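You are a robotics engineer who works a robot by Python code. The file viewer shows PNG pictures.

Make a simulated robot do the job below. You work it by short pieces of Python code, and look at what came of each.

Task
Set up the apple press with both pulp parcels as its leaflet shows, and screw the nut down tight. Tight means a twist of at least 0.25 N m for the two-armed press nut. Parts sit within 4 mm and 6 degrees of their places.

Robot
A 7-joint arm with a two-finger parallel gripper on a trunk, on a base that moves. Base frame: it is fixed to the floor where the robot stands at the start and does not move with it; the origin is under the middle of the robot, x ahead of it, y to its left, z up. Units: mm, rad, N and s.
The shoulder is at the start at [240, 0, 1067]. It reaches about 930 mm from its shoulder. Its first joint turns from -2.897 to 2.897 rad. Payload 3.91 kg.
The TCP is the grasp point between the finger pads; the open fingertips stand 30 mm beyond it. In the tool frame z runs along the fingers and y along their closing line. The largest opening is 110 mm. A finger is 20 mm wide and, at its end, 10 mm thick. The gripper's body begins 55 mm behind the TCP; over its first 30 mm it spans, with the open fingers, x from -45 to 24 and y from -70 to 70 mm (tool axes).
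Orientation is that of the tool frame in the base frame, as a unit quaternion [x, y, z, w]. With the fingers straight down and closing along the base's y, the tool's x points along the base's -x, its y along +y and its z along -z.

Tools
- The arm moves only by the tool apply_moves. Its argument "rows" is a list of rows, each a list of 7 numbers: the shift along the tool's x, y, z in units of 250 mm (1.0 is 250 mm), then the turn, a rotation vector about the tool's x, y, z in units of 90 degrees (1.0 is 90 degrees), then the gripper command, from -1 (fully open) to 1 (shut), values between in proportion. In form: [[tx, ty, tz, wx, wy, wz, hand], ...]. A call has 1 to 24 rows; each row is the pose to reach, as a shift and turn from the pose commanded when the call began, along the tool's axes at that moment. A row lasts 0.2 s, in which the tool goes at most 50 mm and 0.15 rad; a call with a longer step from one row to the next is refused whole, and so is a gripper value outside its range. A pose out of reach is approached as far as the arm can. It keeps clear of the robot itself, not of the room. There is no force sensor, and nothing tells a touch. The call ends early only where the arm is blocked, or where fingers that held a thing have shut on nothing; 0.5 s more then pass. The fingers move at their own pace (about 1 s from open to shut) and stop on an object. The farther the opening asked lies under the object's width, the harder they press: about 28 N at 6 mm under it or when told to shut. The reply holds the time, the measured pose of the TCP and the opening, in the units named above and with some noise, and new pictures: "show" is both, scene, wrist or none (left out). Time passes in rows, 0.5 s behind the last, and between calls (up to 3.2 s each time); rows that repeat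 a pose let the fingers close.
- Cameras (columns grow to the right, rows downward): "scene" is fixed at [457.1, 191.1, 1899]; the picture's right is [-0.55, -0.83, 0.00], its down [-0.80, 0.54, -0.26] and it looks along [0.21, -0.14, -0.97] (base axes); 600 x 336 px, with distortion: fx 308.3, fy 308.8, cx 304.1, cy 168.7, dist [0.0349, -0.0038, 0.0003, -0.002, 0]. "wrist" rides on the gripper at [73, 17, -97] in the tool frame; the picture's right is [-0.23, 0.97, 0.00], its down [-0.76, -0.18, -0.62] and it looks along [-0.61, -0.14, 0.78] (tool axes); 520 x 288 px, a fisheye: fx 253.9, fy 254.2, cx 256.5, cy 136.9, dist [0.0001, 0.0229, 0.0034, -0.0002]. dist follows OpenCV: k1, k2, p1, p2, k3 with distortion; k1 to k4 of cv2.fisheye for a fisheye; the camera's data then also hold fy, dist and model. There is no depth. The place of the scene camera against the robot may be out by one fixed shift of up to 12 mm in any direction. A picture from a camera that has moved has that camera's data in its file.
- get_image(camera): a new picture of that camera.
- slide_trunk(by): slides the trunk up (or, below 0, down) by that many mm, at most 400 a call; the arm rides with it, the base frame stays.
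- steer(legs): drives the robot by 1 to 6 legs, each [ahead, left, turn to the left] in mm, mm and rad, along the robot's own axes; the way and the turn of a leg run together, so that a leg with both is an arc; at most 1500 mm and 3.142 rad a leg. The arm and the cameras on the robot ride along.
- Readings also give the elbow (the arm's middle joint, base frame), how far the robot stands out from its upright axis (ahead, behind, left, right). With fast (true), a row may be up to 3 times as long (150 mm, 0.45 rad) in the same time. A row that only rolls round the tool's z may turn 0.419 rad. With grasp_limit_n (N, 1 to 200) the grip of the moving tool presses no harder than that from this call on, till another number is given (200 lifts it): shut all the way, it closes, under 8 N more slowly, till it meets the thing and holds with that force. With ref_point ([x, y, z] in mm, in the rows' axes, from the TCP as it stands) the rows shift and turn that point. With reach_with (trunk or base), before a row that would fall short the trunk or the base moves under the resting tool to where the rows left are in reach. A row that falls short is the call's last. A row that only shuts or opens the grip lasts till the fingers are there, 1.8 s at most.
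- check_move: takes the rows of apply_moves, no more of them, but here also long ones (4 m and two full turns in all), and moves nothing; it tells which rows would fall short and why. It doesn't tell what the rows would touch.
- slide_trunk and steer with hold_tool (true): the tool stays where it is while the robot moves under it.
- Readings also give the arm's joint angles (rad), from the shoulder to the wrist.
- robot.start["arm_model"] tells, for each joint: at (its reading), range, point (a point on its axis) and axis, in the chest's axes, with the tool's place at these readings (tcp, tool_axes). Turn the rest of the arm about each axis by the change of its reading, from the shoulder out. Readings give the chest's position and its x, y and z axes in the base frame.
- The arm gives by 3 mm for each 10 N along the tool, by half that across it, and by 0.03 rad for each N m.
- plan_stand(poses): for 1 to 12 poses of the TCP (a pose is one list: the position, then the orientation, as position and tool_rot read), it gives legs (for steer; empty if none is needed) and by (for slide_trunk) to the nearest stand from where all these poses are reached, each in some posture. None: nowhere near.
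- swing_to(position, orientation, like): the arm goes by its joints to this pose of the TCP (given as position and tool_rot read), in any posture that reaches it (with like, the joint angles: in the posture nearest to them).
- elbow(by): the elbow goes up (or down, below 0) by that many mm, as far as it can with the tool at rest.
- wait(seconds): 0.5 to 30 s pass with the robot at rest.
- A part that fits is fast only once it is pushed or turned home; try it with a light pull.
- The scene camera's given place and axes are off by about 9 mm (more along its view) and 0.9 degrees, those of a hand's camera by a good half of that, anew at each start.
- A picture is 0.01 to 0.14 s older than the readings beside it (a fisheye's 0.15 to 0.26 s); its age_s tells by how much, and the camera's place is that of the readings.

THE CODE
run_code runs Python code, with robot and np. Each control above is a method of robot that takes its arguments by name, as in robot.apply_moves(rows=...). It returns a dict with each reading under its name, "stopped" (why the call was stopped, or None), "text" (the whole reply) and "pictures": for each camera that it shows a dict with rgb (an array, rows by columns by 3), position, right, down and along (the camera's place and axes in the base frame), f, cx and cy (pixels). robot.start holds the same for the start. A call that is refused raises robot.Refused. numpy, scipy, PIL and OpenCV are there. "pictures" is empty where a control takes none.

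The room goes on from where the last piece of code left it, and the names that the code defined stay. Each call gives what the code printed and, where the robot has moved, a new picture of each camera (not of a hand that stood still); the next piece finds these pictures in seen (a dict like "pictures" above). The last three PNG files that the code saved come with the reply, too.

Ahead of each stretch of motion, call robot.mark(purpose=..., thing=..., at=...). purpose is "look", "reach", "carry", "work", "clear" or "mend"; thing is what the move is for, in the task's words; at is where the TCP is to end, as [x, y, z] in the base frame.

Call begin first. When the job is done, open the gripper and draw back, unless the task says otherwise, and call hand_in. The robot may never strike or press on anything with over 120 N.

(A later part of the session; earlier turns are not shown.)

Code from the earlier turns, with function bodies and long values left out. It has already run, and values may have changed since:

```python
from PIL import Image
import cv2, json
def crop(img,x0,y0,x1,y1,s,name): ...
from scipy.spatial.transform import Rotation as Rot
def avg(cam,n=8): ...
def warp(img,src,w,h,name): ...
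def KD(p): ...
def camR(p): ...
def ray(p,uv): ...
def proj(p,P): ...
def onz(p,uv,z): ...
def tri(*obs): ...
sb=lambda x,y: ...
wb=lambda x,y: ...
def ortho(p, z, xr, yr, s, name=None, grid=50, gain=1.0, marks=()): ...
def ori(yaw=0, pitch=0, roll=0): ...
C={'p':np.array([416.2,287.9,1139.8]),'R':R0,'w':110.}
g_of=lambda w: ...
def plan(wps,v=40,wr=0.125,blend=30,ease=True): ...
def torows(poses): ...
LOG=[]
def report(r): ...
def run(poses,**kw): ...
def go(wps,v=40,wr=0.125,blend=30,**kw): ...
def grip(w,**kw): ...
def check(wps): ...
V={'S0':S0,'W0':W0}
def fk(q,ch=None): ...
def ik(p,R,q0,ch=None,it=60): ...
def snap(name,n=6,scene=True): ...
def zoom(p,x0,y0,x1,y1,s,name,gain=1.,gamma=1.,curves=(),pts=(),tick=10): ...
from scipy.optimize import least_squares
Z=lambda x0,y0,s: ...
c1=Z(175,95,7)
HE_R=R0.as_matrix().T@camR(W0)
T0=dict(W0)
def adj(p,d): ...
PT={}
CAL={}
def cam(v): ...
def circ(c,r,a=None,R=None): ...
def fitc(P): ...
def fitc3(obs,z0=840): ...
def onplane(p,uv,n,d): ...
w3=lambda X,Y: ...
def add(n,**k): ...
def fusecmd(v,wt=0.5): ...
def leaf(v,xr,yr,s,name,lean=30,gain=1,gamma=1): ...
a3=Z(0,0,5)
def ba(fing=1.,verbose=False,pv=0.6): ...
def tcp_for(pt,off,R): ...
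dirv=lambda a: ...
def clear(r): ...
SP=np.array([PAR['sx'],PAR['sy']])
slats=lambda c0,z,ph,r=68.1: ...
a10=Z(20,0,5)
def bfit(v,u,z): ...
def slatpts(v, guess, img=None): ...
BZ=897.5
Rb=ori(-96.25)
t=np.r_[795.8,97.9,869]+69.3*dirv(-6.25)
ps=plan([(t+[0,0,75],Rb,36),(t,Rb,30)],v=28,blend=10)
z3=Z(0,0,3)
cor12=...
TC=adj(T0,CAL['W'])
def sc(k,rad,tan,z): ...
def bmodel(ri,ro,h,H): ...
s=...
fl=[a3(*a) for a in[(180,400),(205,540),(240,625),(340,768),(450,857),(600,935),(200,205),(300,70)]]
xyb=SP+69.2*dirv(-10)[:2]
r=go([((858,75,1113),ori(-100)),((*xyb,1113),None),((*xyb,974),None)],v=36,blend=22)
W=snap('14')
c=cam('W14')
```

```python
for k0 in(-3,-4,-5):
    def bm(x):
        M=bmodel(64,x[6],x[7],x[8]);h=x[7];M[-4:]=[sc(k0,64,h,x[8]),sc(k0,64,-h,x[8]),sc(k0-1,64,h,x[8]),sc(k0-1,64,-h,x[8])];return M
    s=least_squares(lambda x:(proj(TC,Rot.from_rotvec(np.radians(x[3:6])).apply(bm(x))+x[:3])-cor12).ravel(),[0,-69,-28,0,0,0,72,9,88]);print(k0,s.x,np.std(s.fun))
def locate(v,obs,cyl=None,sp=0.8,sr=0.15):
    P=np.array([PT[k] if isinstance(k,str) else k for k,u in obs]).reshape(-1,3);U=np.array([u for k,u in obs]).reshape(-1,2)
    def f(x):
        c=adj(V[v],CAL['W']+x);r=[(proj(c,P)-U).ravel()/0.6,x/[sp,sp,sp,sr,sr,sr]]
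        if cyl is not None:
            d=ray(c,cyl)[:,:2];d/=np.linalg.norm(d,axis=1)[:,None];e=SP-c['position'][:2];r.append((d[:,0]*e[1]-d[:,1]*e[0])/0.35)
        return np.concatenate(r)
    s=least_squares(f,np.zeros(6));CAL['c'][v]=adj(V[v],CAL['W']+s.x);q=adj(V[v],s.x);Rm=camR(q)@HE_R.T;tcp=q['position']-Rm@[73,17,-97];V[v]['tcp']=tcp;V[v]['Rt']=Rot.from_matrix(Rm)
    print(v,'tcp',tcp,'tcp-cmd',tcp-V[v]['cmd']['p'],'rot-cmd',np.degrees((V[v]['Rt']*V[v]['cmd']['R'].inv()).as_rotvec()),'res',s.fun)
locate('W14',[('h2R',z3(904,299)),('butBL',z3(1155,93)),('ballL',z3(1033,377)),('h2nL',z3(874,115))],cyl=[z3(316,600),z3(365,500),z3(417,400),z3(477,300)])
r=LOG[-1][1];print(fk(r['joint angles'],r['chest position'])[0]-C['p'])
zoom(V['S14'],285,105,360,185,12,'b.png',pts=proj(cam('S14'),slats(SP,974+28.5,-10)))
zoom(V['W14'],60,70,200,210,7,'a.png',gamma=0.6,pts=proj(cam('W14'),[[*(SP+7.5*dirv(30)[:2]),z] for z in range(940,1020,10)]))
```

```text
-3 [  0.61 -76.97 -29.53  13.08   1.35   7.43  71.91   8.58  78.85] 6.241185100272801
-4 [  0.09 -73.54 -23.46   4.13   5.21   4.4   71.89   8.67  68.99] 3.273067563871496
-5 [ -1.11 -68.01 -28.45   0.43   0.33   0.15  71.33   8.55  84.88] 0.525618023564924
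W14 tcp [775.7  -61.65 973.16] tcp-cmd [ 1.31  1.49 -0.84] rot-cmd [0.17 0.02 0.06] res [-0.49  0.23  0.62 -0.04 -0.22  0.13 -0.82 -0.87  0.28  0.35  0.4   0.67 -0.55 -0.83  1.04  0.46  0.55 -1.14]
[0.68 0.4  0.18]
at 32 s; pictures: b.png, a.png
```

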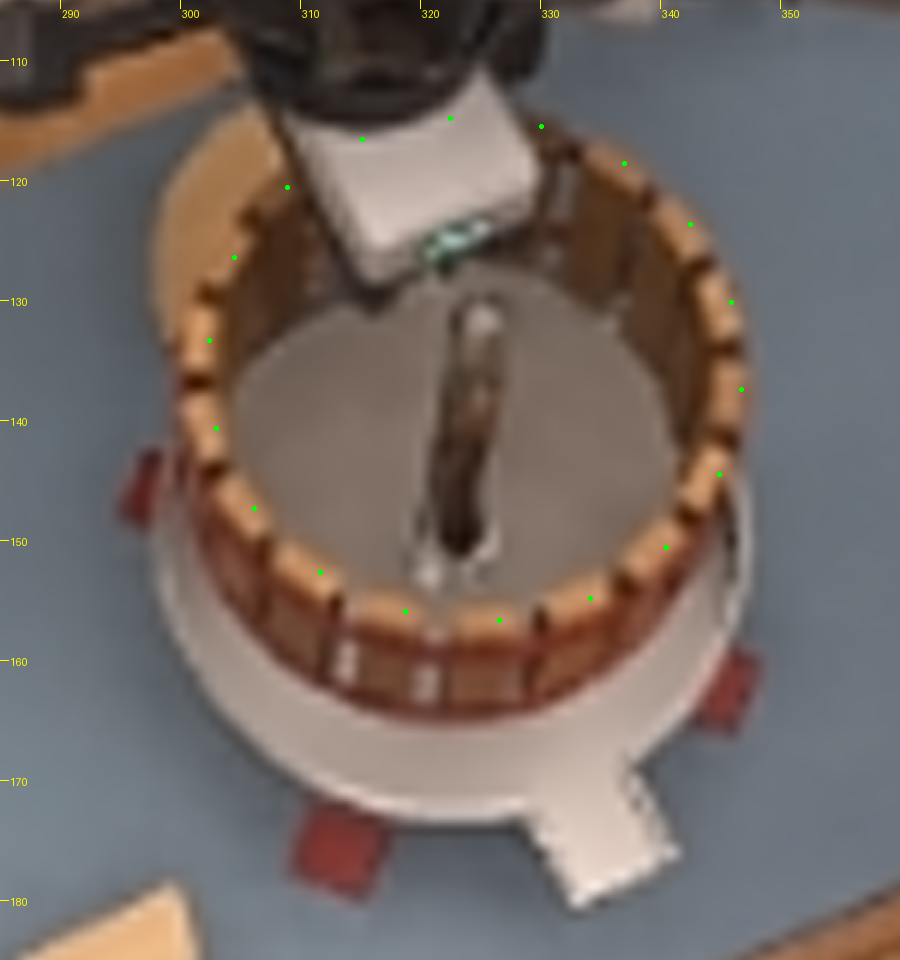

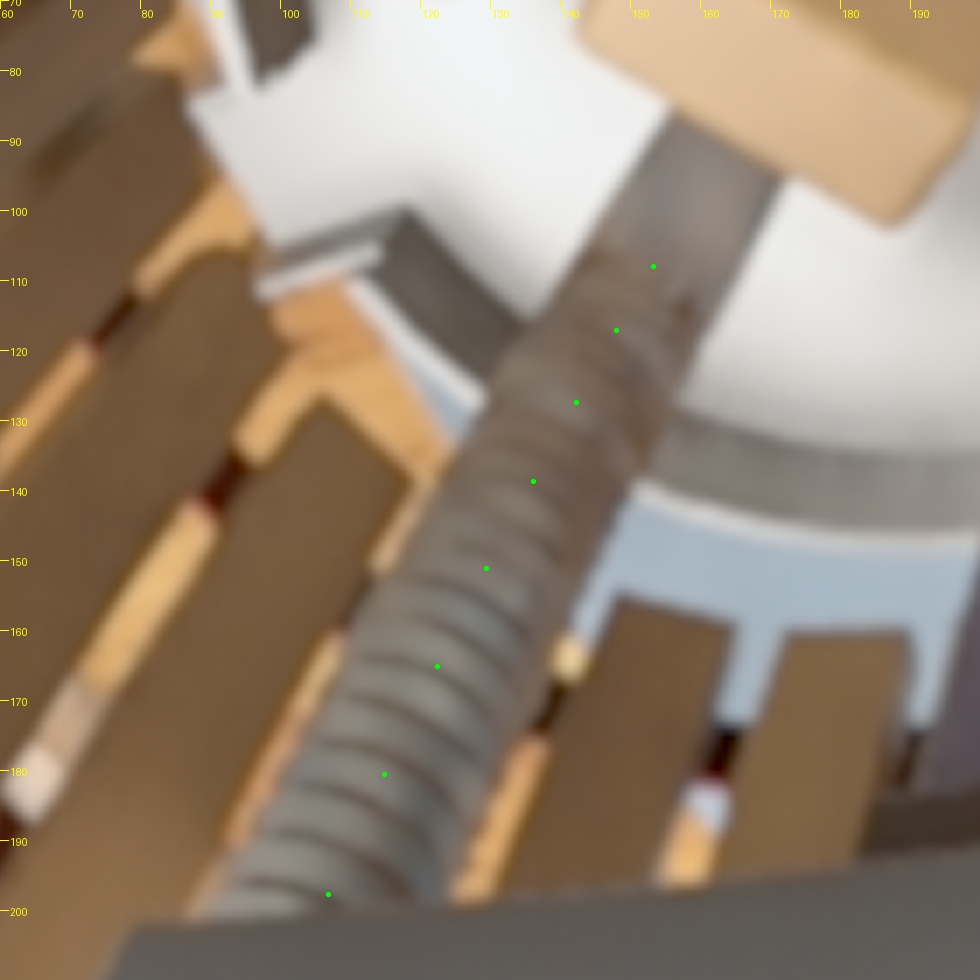

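```python
C['p']=C['p']+[1.0,1.1,-0.3]
offB=np.array([-0.6,-68.7,0]);Rf=ori(-90);t=tcp_for([*SP,917],offB,Rf);print(t)
ps=plan([(tcp_for([*SP,958],offB,ori(-95)),ori(-95)),(t+[0,0,24],Rf),(t,Rf)],v=18)+[(np.r_[t[:2],z],Rf,0) for z in(914.3,912.8)]
r=run(ps)
W=snap('15');fusecmd('W15');c=cam('W15')
zoom(W,0,0,520,288,3,'a.png',tick=20,pts=cor12,curves=[proj(c,circ([*SP,875.2],84.6)),proj(c,circ([*SP,874.2],12.4)),proj(c,circ([*SP,854.4],64))])
zoom(V['S15'],285,105,360,185,12,'b.png',pts=proj(cam('S15'),slats(SP,941.5,0)))
```

```text
[774.95 -50.53 917.  ]
t 33.3 pos [775.9, -50.3, 913.1] err [0.95 0.23 0.3 ] rot err(deg) [ 0.16  0.   -0.  ] w 10.5 stopped None 
   q [0.908, 1.655, -1.759, 1.655, -1.499, 1.377, -0.84] elbow [489.9, -261.8, 1186.4] chest [140.2, -0.6, 1162.5]
cam [ 793.    22.2 1009.9] from cmd [ 791.95   22.47 1009.8 ]
at 33 s; pictures: scene, wrist, a.png, b.png
```

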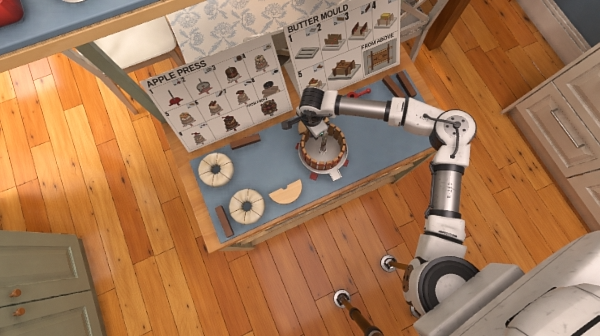

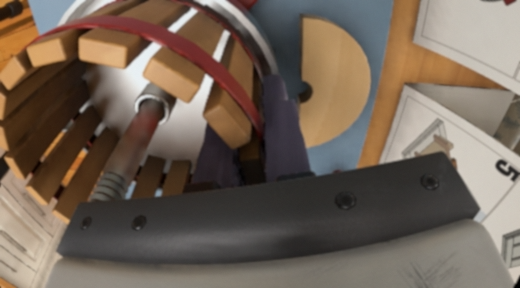

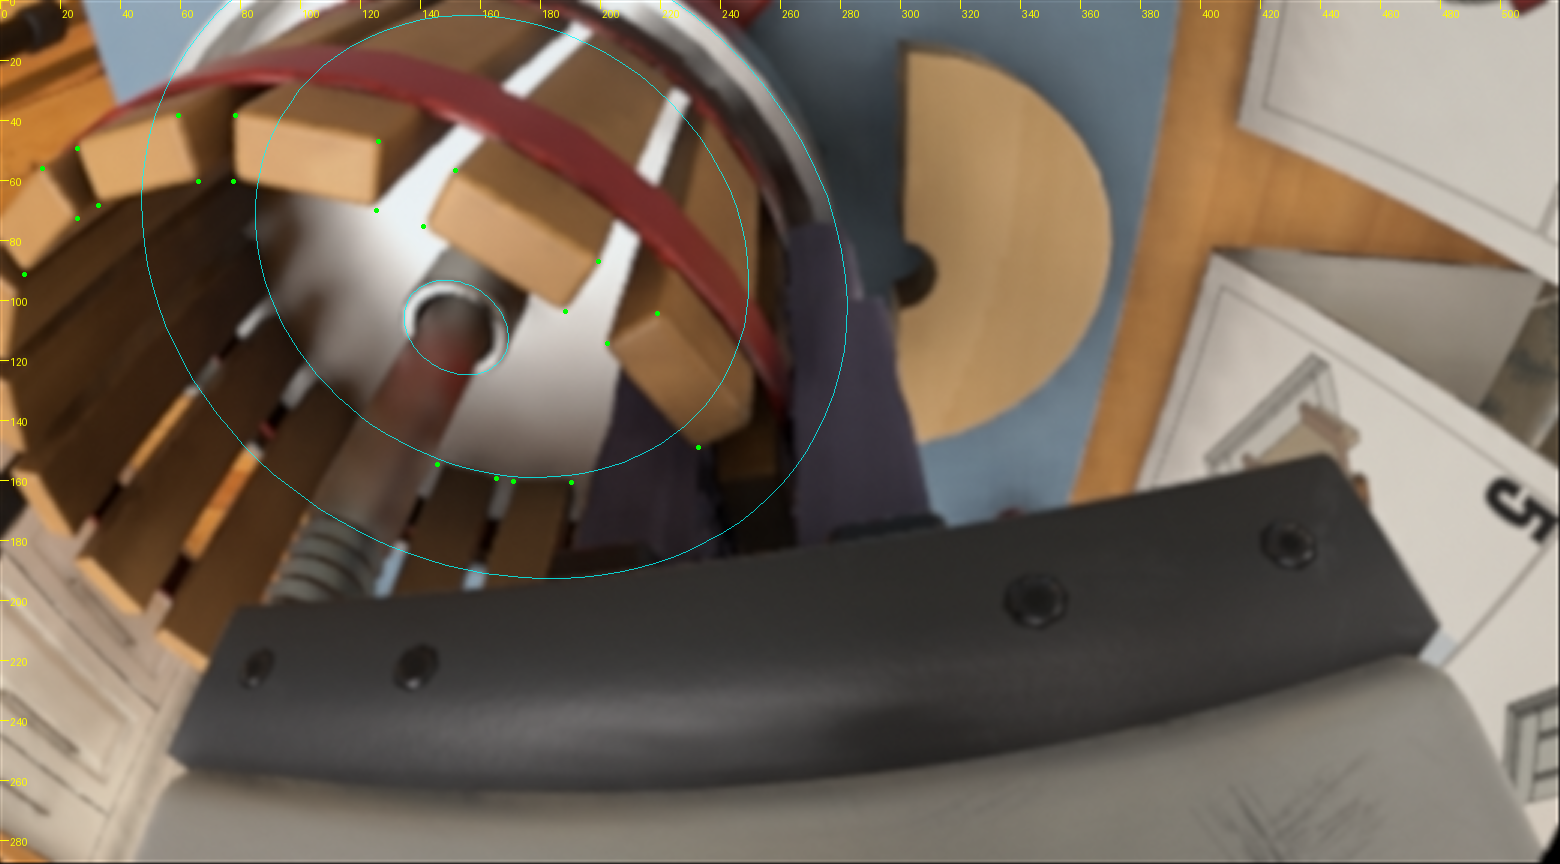

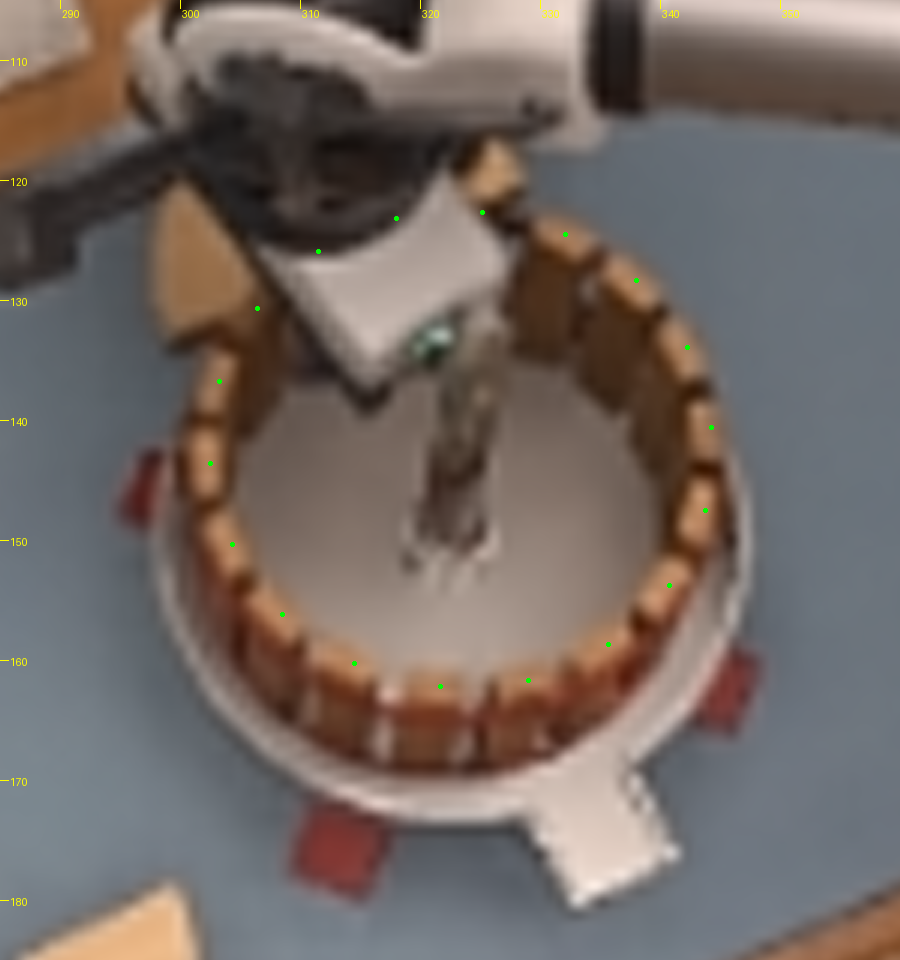

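```python
pS1=[c1(*a) for a in[(374,780),(405,700),(505,652),(590,690),(624,775),(590,865),(500,902),(410,865)]]
pS2=[c1(*a) for a in[(160,520),(195,435),(285,400),(370,430),(407,515),(370,603),(280,638),(195,603)]]
P1=fitc(onz(cam('S0'),pS1,830));P2=fitc(onz(cam('S0'),pS2,830));print(P1,P2)
q=onz(cam('S0'),[c1(*a) for a in[(510,657),(612,720),(595,845),(482,880),(392,822),(408,709)]],835)[:,:2]-P1[:2];print(np.degrees(np.arctan2(q[:,1],q[:,0])))
q=onz(cam('S0'),[c1(*a) for a in[(293,403),(388,467),(385,588),(258,630),(172,557),(195,453)]],835)[:,:2]-P2[:2];print(np.degrees(np.arctan2(q[:,1],q[:,0])))
im=Image.new('RGB',(1600,1330))
im.paste(zoom(V['W11'],78,0,158,70,10,None),(0,0));im.paste(zoom(V['W0'],240,105,320,175,10,None),(800,0));im.paste(zoom(V['W1'],410,42,490,105,10,None),(0,700));im.paste(zoom(V['W9'],0,0,100,70,8,None),(800,700));im.save('a.png')
```

```text
[695.41 273.12  61.28   0.97] [869.31 294.39  62.43   1.35]
[ -37.15  -98.18 -159.55  139.72   80.14   20.5 ]
[ -36.09  -99.03 -159.33  138.97   78.47   20.63]
at 33 s; pictures: a.png
```

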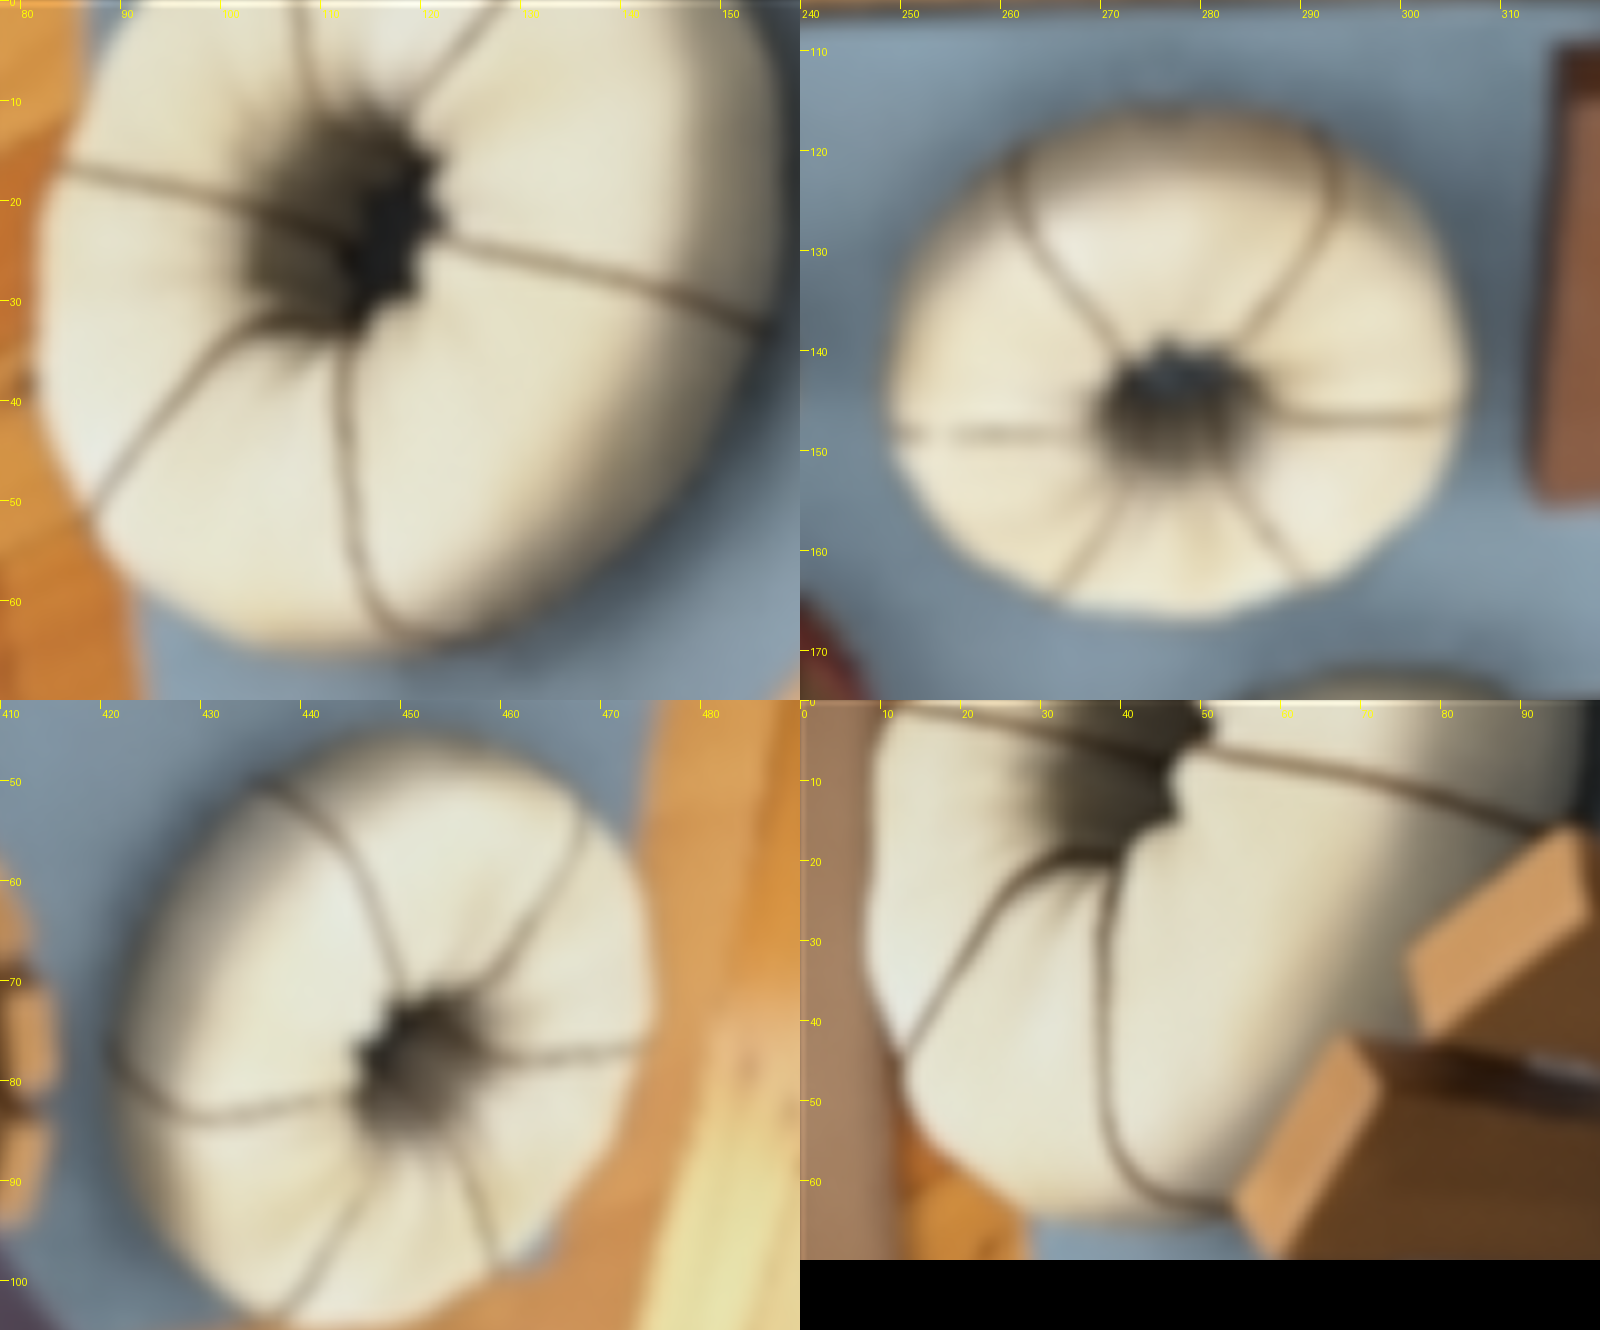

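```python
def prof(v,P,ang,u):
    n=dirv(ang+90);Q=onplane(cam(v),u,n,n[:2]@P[:2]);print(v,ang,[(round(float((q[:2]-P[:2])@dirv(ang)[:2]),1),round(float(q[2]-810),1)) for q in Q])
locate('W11',[('h1L',a10(555,388)),('h1R',a10(653,818)),('legNL1',a10(686,911))])
z=Z(78,0,10);prof('W11',P1,-99.5,[z(*a) for a in[(347,345),(343,400),(350,490),(362,570),(385,620),(420,642),(470,645)]]);prof('W11',P1,-159.5,[z(*a) for a in[(345,335),(300,318),(260,325),(220,355),(160,425),(105,495),(92,520)]])
z=Z(0,0,8);prof('W9',P1,-99.5,[z(a[0]-800,a[1]-700) for a in[(1118,865),(1104,950),(1104,1060),(1115,1150),(1160,1195),(1230,1210)]]);prof('W9',P1,-159.5,[z(a[0]-800,a[1]-700) for a in[(1115,858),(1060,856),(1010,885),(960,965),(908,1058)]])
z=Z(240,105,10);prof('W0',P1,-159.5,[z(a[0]-800,a[1]) for a in[(1120,355),(1070,290),(1030,230),(1014,185),(1022,148)]]);prof('W0',P1,80.5,[z(a[0]-800,a[1]) for a in[(1250,415),(1300,422),(1370,422),(1440,418),(1468,405)]])
z=Z(410,42,10);prof('W1',P2,-99.5,[z(a[0],a[1]-700) for a in[(352,1098),(270,1110),(195,1118),(145,1100),(110,1060)]]);prof('W1',P2,-159.5,[z(a[0],a[1]-700) for a in[(405,990),(378,915),(340,840),(300,805),(255,785)]])
```

```text
W11 tcp [ 856.77   82.93 1019.69] tcp-cmd [ 0.55  1.05 -0.4 ] rot-cmd [ 0.01 -0.11 -0.06] res [ 0.77 -0.67  2.09 -0.4  -2.29  0.69  0.6  -0.48  0.13  0.31  0.6   0.65]
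W11 -99.5 [(20.6, 37.7), (29.2, 40.2), (42.4, 41.1), (53.7, 40.7), (60.4, 37.0), (62.9, 29.4), (62.4, 16.9)]
W11 -159.5 [(18.4, 15.8), (17.8, 27.3), (20.7, 33.8), (27.1, 36.9), (40.6, 38.1), (54.1, 38.6), (58.8, 37.6)]
W9 -99.5 [(19.3, 34.4), (31.0, 37.2), (45.2, 38.1), (56.4, 37.5), (61.6, 31.1), (62.8, 19.9)]
W9 -159.5 [(18.5, 22.5), (20.1, 30.7), (25.8, 35.5), (39.0, 36.2), (54.7, 36.6)]
W0 -159.5 [(27.4, 40.3), (46.4, 39.8), (61.0, 36.8), (66.6, 28.6), (63.3, 12.4)]
W0 80.5 [(13.3, 32.9), (23.4, 35.7), (37.9, 36.5), (52.6, 36.1), (59.0, 32.4)]
W1 -99.5 [(18.5, 34.3), (37.8, 33.4), (54.3, 31.7), (60.3, 22.8), (58.8, 7.1)]
W1 -159.5 [(29.1, 40.1), (48.0, 40.4), (63.9, 36.5), (66.3, 25.1), (62.5, 8.2)]
at 33 s; pictures: none, as the robot has not moved
```

```python
C['p']=C['p']+[0.5,0,0]
robot.mark(purpose='clear',thing='slatted basket',at=[777,-50,992])
grip(24)
Rp=ori(-99.5);t=np.r_[P1[:2],861]+38.5*dirv(-9.5)
robot.mark(purpose='reach',thing='first pulp parcel',at=list(map(float,t)))
r=go([((776.5,-50.5,1000),None,24),((780,45,1000),ori(-94),45),(t+[3,-15,75],Rp,66),(t+[0,0,36],Rp,66)],v=42,blend=22);clear(r)
W=snap('16');fusecmd('W16');c=cam('W16')
zoom(W,0,0,520,220,3,'a.png',tick=20,curves=[proj(c,circ([*P1[:2],z],rr)) for z,rr in((840,62),(818,62),(840,18),(818,18))],pts=proj(c,[PT[k] for k in('h1L','h1R')]))
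zoom(V['S16'],285,105,360,185,12,'b.png',pts=proj(cam('S16'),slats(SP,941.5,0)))
```

```text
t 34.0 pos [775.6, -52.5, 913.3] err [ 0.15 -1.97  0.5 ] rot err(deg) [ 0.16  0.   -0.  ] w 24.3 stopped None 
   q [0.909, 1.655, -1.759, 1.656, -1.501, 1.375, -0.84] elbow [486.8, -261.5, 1185.4] chest [140.0, -0.6, 1162.5]
t 37.0 pos [732.7, 265.9, 896.8] err [-0.69 -0.87 -0.2 ] rot err(deg) [-0.16  0.01  0.01] w 65.5 stopped None 
   q [0.258, 1.646, -1.799, 1.552, -1.491, 1.351, -0.129] elbow [596.2, -60.2, 1180.8] chest [140.0, -0.5, 1162.5]
forearm axis to spindle top 163.02837643733523 [-79.51  63.98 127.13] wrist [ 732.75  266.48 1101.8 ]
cam [761.1 336.8 993.3] from cmd [762.2  335.96 994.  ]
at 37 s; pictures: scene, wrist, a.png, b.png
```

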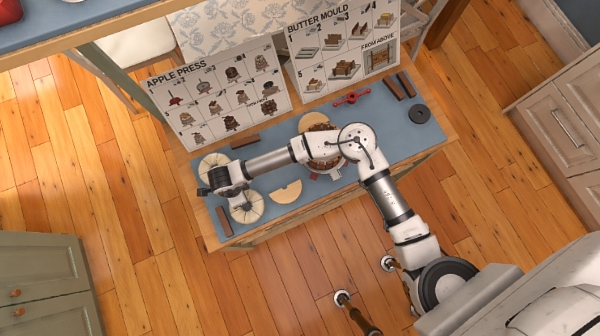

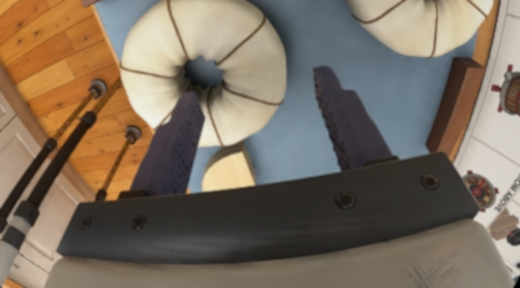

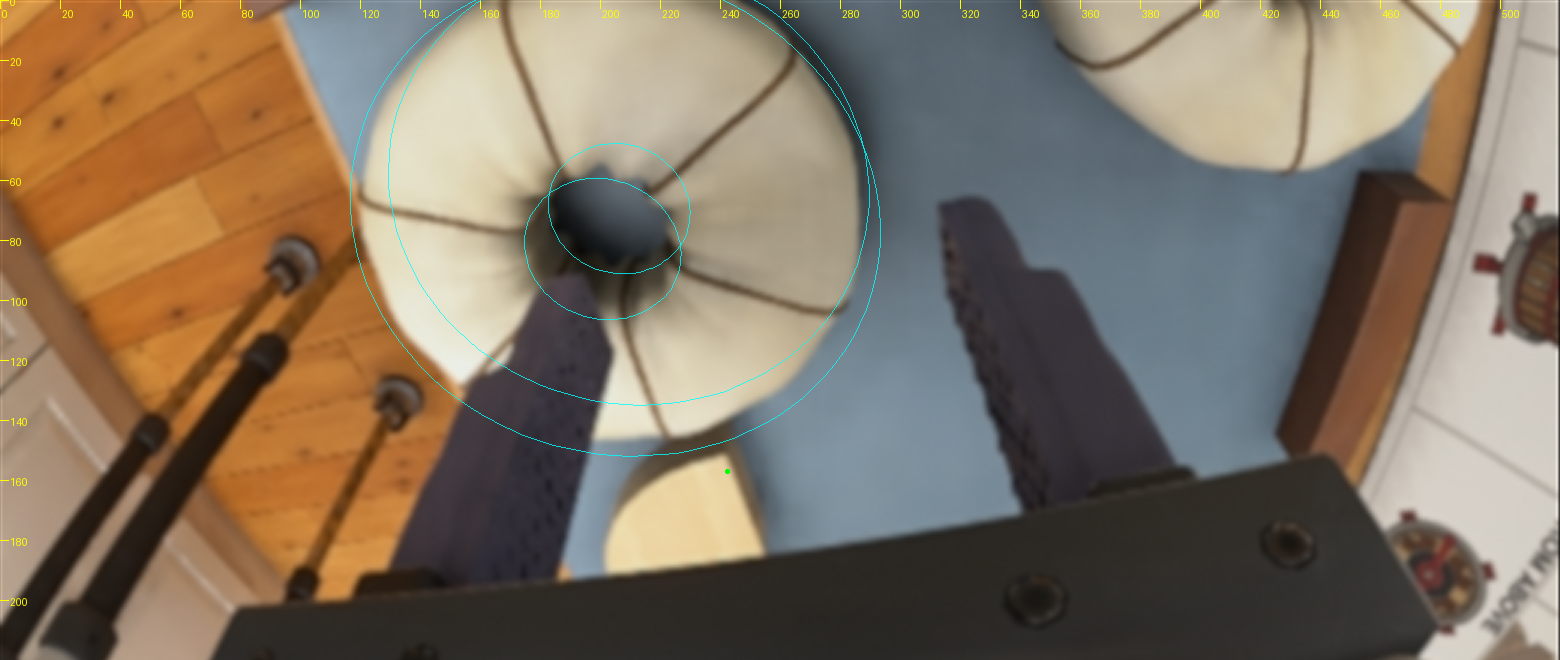

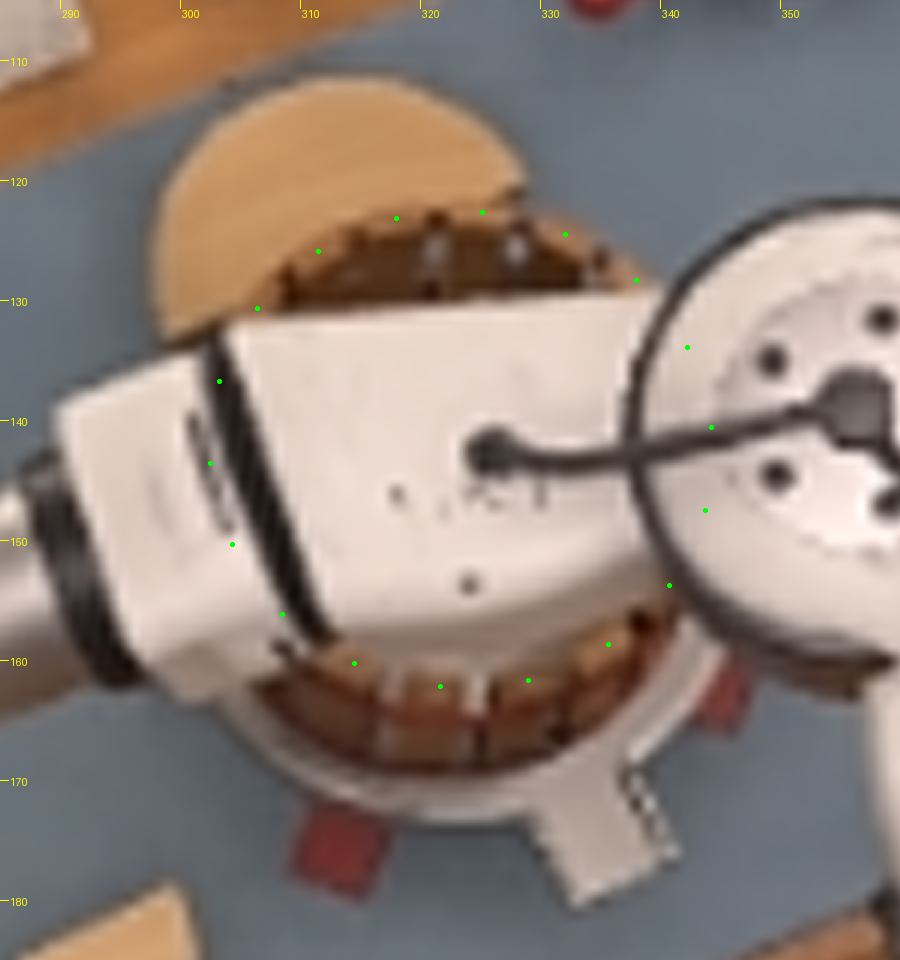

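```python
zoom(V['W16'],100,0,310,200,6.5,'a.png',pts=proj(cam('W16'),[PT[k] for k in PT if k[:2] in('h1','bA')]))
im=Image.new('RGB',(1600,1000));im.paste(zoom(V['W16'],410,40,520,215,5.5,None,gamma=0.7,pts=proj(cam('W16'),[PT['above']])),(0,0));im.paste(zoom(V['S15'],222,125,310,210,11,None,gamma=0.8),(620,0));im.save('b.png')
```

```text
at 37 s; pictures: a.png, b.png
```

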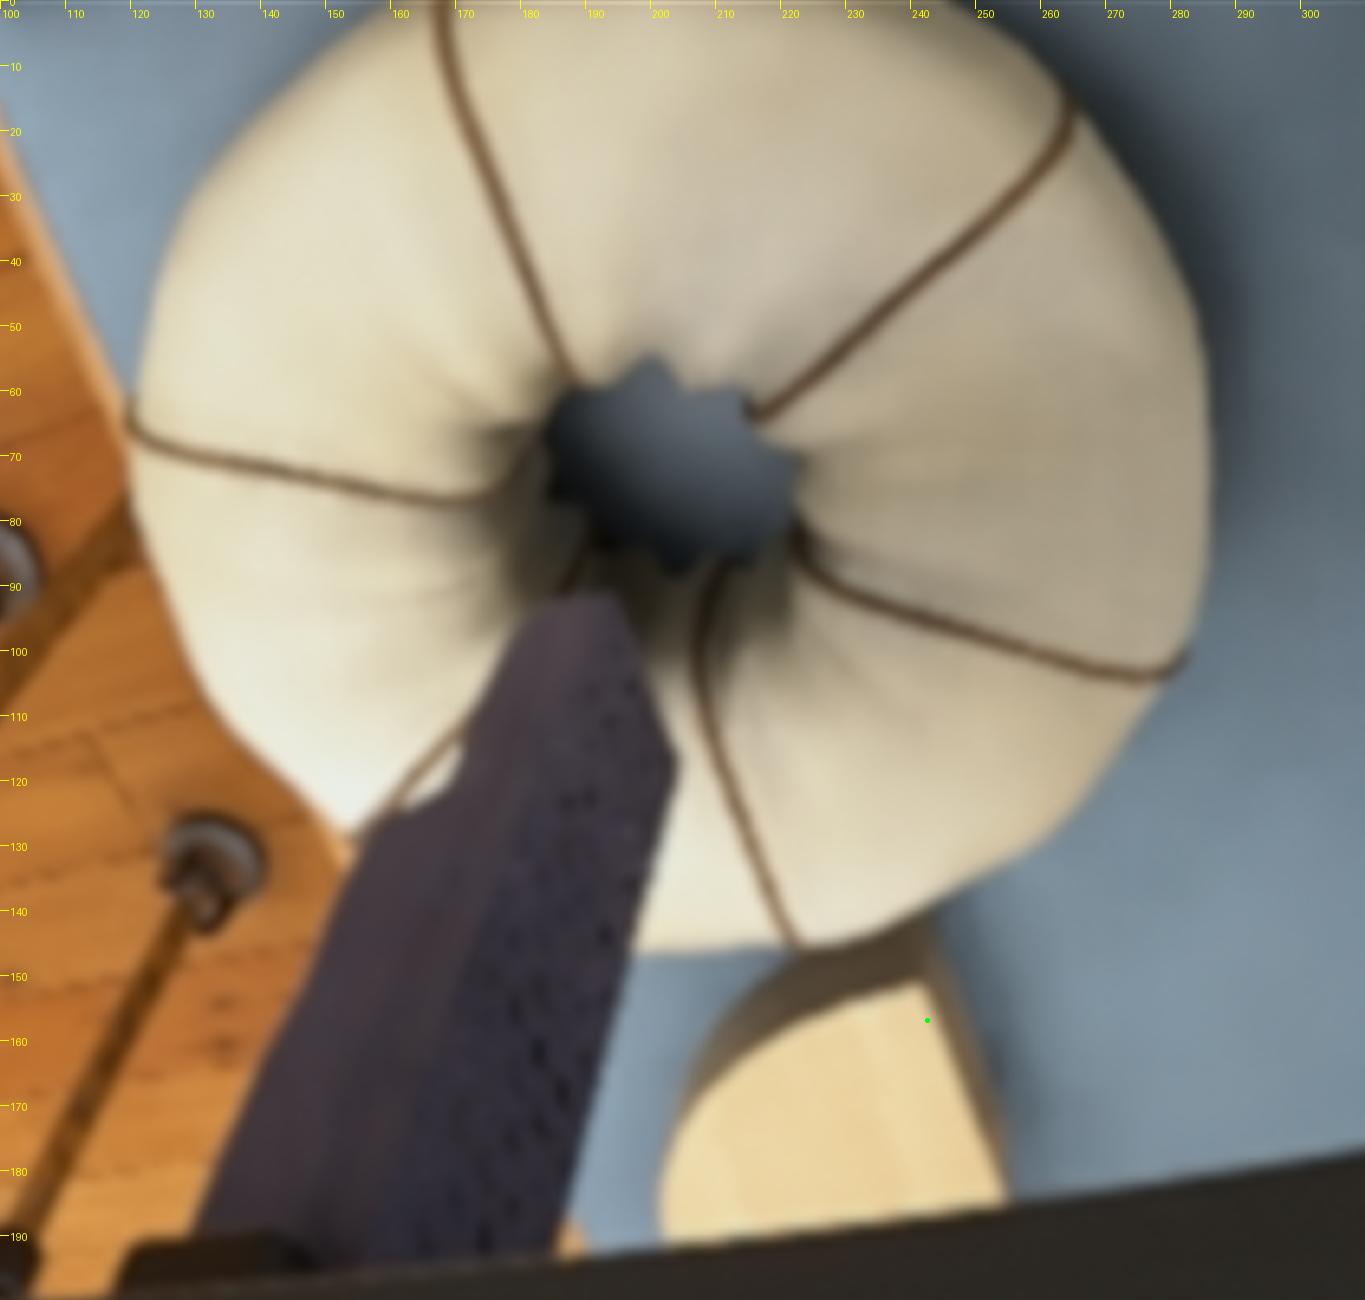

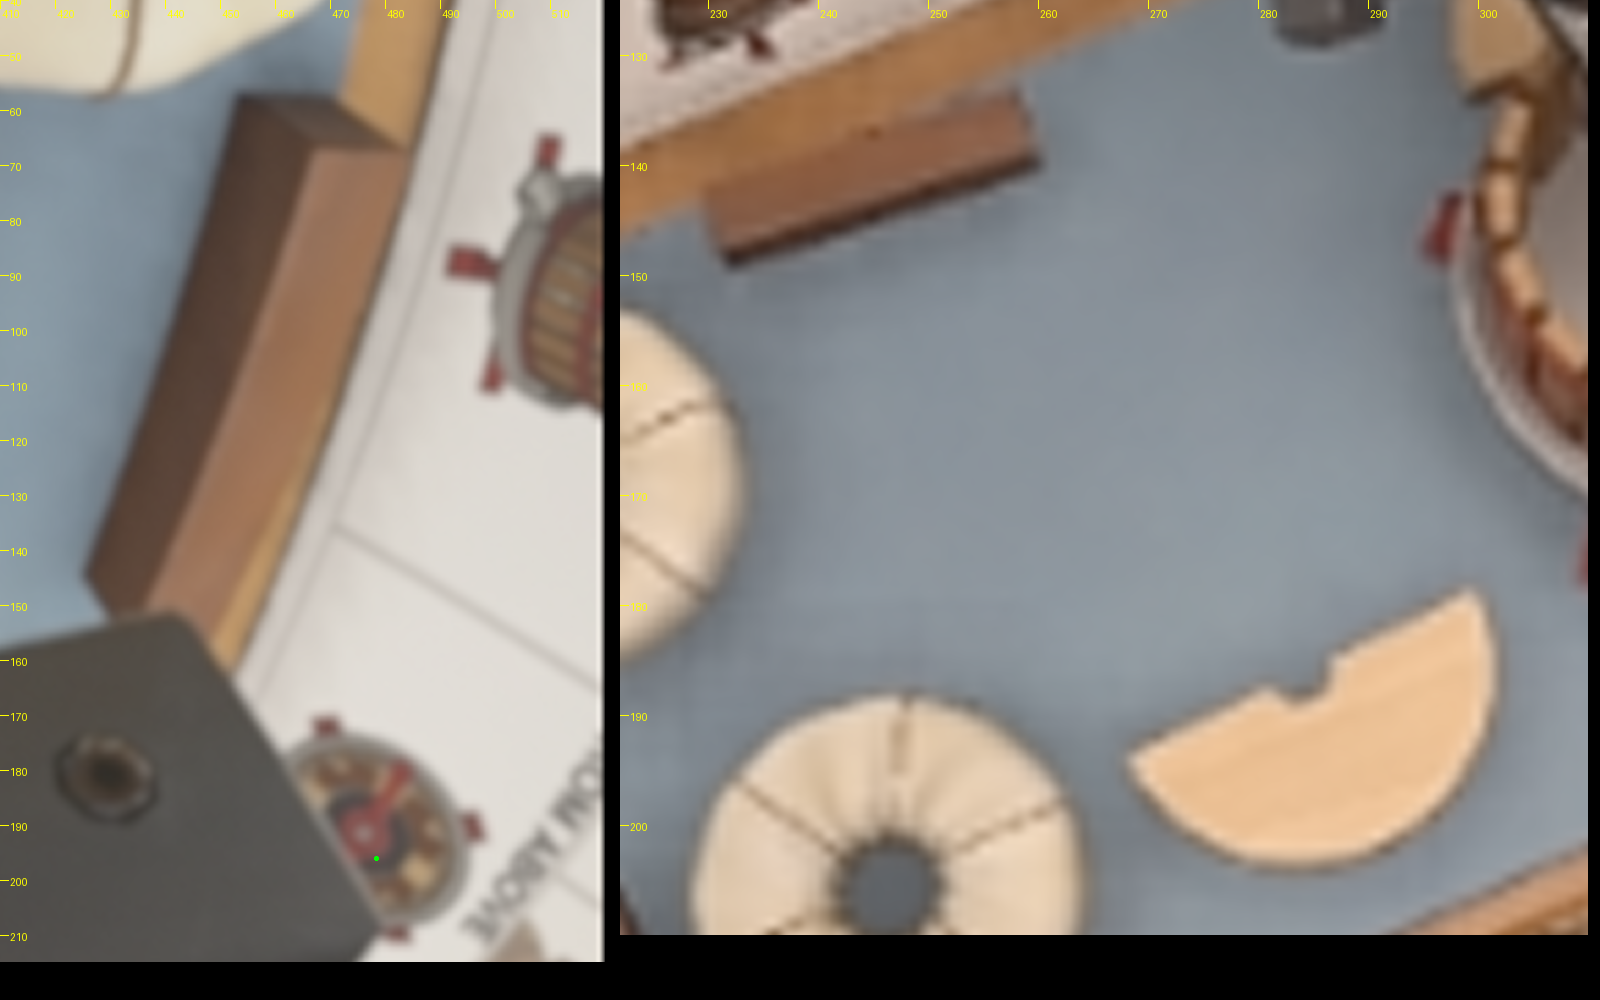

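```python
W=snap('17',scene=False);fusecmd('W17')
g=lambda p:np.float32(np.asarray(p['rgb'],float).mean(2))[:140]
print(cv2.phaseCorrelate(g(V['W16'])[:,:300],g(W)[:,:300]),np.abs(W['rgb']-V['W16']['rgb']).mean(),W['age_s'])
for v in('W16','W17'):
    r=V[v]['r'];x,M,_,_=fk(r['joint angles'],r['chest position']);cR=V[v]['cmd']['R']
    print(v,'fk-cmd',x-V[v]['cmd']['p'],'rot fk',np.degrees((Rot.from_matrix(M)*cR.inv()).as_rotvec()),'read',np.degrees((Rot.from_quat(r['tool_rot'])*cR.inv()).as_rotvec()),'cam',np.degrees((Rot.from_matrix(camR(V[v]['raw'])@HE_R.T)*cR.inv()).as_rotvec()),r['robot x, y, heading'],r['chest axes'])
a16=Z(100,0,6.5);b16=Z(410,40,5.5);s15=lambda X,Y:(222+(X-620)/11,125+Y/11)
for v,k,u in(('W16','h1L',a16(923,982)),('W16','above',b16(364,833)),('W13','above',z3(1166,380)),('W15','butBL',z3(1212,251)),('W15','leafBR',z3(1238,127)),('W15','h2L',z3(907,53)),('W7','butBL',z3(1254,186)),('W7','leafBR',z3(1258,34)),('W7','h2R',z3(907,467)),('W11','h1L',a10(555,388))):
    c=adj(V[v],CAL['W']);print(v,k,proj(c,PT[k])-u,onz(c,u,PT[k][2])-PT[k])
```

```text
cam [761.1 336.8 993.3] from cmd [762.2  335.96 994.  ]
((0.001111635583555426, -0.0071242120741175086), 0.9978962773746914) 2.1241671860161446 0.219
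W16 fk-cmd [-1.33 -1.01  1.64] rot fk [-0.37  0.02  0.04] read [-0.16  0.01  0.01] cam [-0.29  0.16  0.09] [-0.6, 1.0, -0.0] [[1.0, 0.0, 0.0], [0.0, 1.0, -0.0001], [0.0, 0.0001, 1.0]]
W17 fk-cmd [-1.33 -1.01  1.64] rot fk [-0.37  0.02  0.04] read [-0.16  0.01  0.01] cam [-0.29  0.16  0.09] [-0.6, 1.0, -0.0] [[1.0, 0.0, 0.0], [0.0, 1.0, -0.0001], [0.0, 0.0001, 1.0]]
W16 h1L [[0.64 5.97]] [[2.41 6.85 0.  ]]
W16 above [[2.36 4.64]] [[-9.75 16.82  0.  ]]
W13 above [[-0.22 -0.85]] [[ 0.23 -1.01  0.  ]]
W15 butBL [[-0.69  0.35]] [[0.77 0.3  0.  ]]
W15 leafBR [[-1.15 -0.74]] [[ 1.34 -0.82  0.  ]]
W15 h2L [[-0.92 -0.46]] [[ 0.6  -0.44  0.  ]]
W7 butBL [[-0.29 -0.59]] [[ 0.25 -0.63  0.  ]]
W7 leafBR [[-0.56 -2.5 ]] [[ 0.25 -2.05  0.  ]]
W7 h2R [[-0.97 -1.61]] [[ 0.28 -2.11  0.  ]]
W11 h1L [[ 1.3  -1.06]] [[-2.59 -0.46  0.  ]]
at 37 s; pictures: none, as the robot has not moved
```

```python
def f(x):
    p=dict(V['W16']);p['position']=p['position']+x[0]*np.array([.07,-.36,.93])+x[1:4];c=adj(p,CAL['W'])
    return np.r_[(proj(c,[PT['h1L'],PT['above']])-[a16(923,982),b16(364,833)]).ravel(),x[1:4]/1.0]
s=least_squares(f,np.zeros(4));print(s.x,s.fun)
def f2(x):
    c=adj(V['W16'],CAL['W']+x);return np.r_[(proj(c,[PT['h1L'],PT['above']])-[a16(923,982),b16(364,833)]).ravel(),x/[10,10,10,.15,.15,.15]]
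s2=least_squares(f2,np.zeros(6));print(camR(V['W16'])@s2.x[:3],s2.fun)
STR16={80.5:[(505,205),(570,360),(470,115)],20.5:[(800,390),(900,300),(1000,212)],-39.5:[(880,605),(980,635),(1080,666)],-99.5:[(725,760),(755,845),(785,925)],139.5:[(420,498),(300,475),(200,457)],-159.5:[(440,750),(400,790)]}
def strfit(c,STR,z):
    def f(x): return np.concatenate([(onz(c,u,z)[:,:2]-x[:2])@dirv(a+x[2]+90)[:2] for a,u in STR.items()])
    s=least_squares(f,[*P1[:2],0]);return np.r_[s.x,np.std(s.fun)]
S_={a:[a16(*q) for q in u] for a,u in STR16.items()}
p=dict(V['W16']);p['position']=p['position']+s.x[0]*np.array([.07,-.36,.93])+s.x[1:4]
bB=[b16(236,93),b16(82,576),b16(313,149),b16(412,149)]
print('scene B',onz(cam('S15'),[s15(729,270),s15(1043,168)],810),onz(cam('S15'),[s15(717,250),s15(698,190)],833))
for c in(cam('W16'),adj(p,CAL['W']),adj(V['W16'],CAL['W']+s2.x)): print(strfit(c,S_,848),onz(c,bB[:2],810)[:,:2].ravel(),onz(c,bB[2:],833)[:,:2].ravel())
```

```text
[ 6.62 -0.12  0.3   0.13] [-0.34 -0.3   0.38  0.36 -0.12  0.3   0.13]
[ 0.35 -1.29  6.81] [ 0.01 -0.13  0.04  0.28  0.08  0.51 -0.46 -0.05  0.05  0.16]
scene B [[906.56 210.27 810.  ]
 [878.04 104.57 810.  ]] [[905.18 209.46 833.  ]
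 [926.5  203.92 833.  ]]
[696.99 276.46   0.97   0.46] [900.84 215.   873.5  114.46] [898.83 216.69 920.8  211.27]
[694.56 271.92   0.97   0.48] [906.12 208.84 877.83 104.78] [904.76 210.   927.6  204.36]
[694.36 272.49   0.95   0.48] [906.62 209.15 878.22 104.75] [905.31 210.27 928.25 204.6 ]
at 37 s; pictures: none, as the robot has not moved
```

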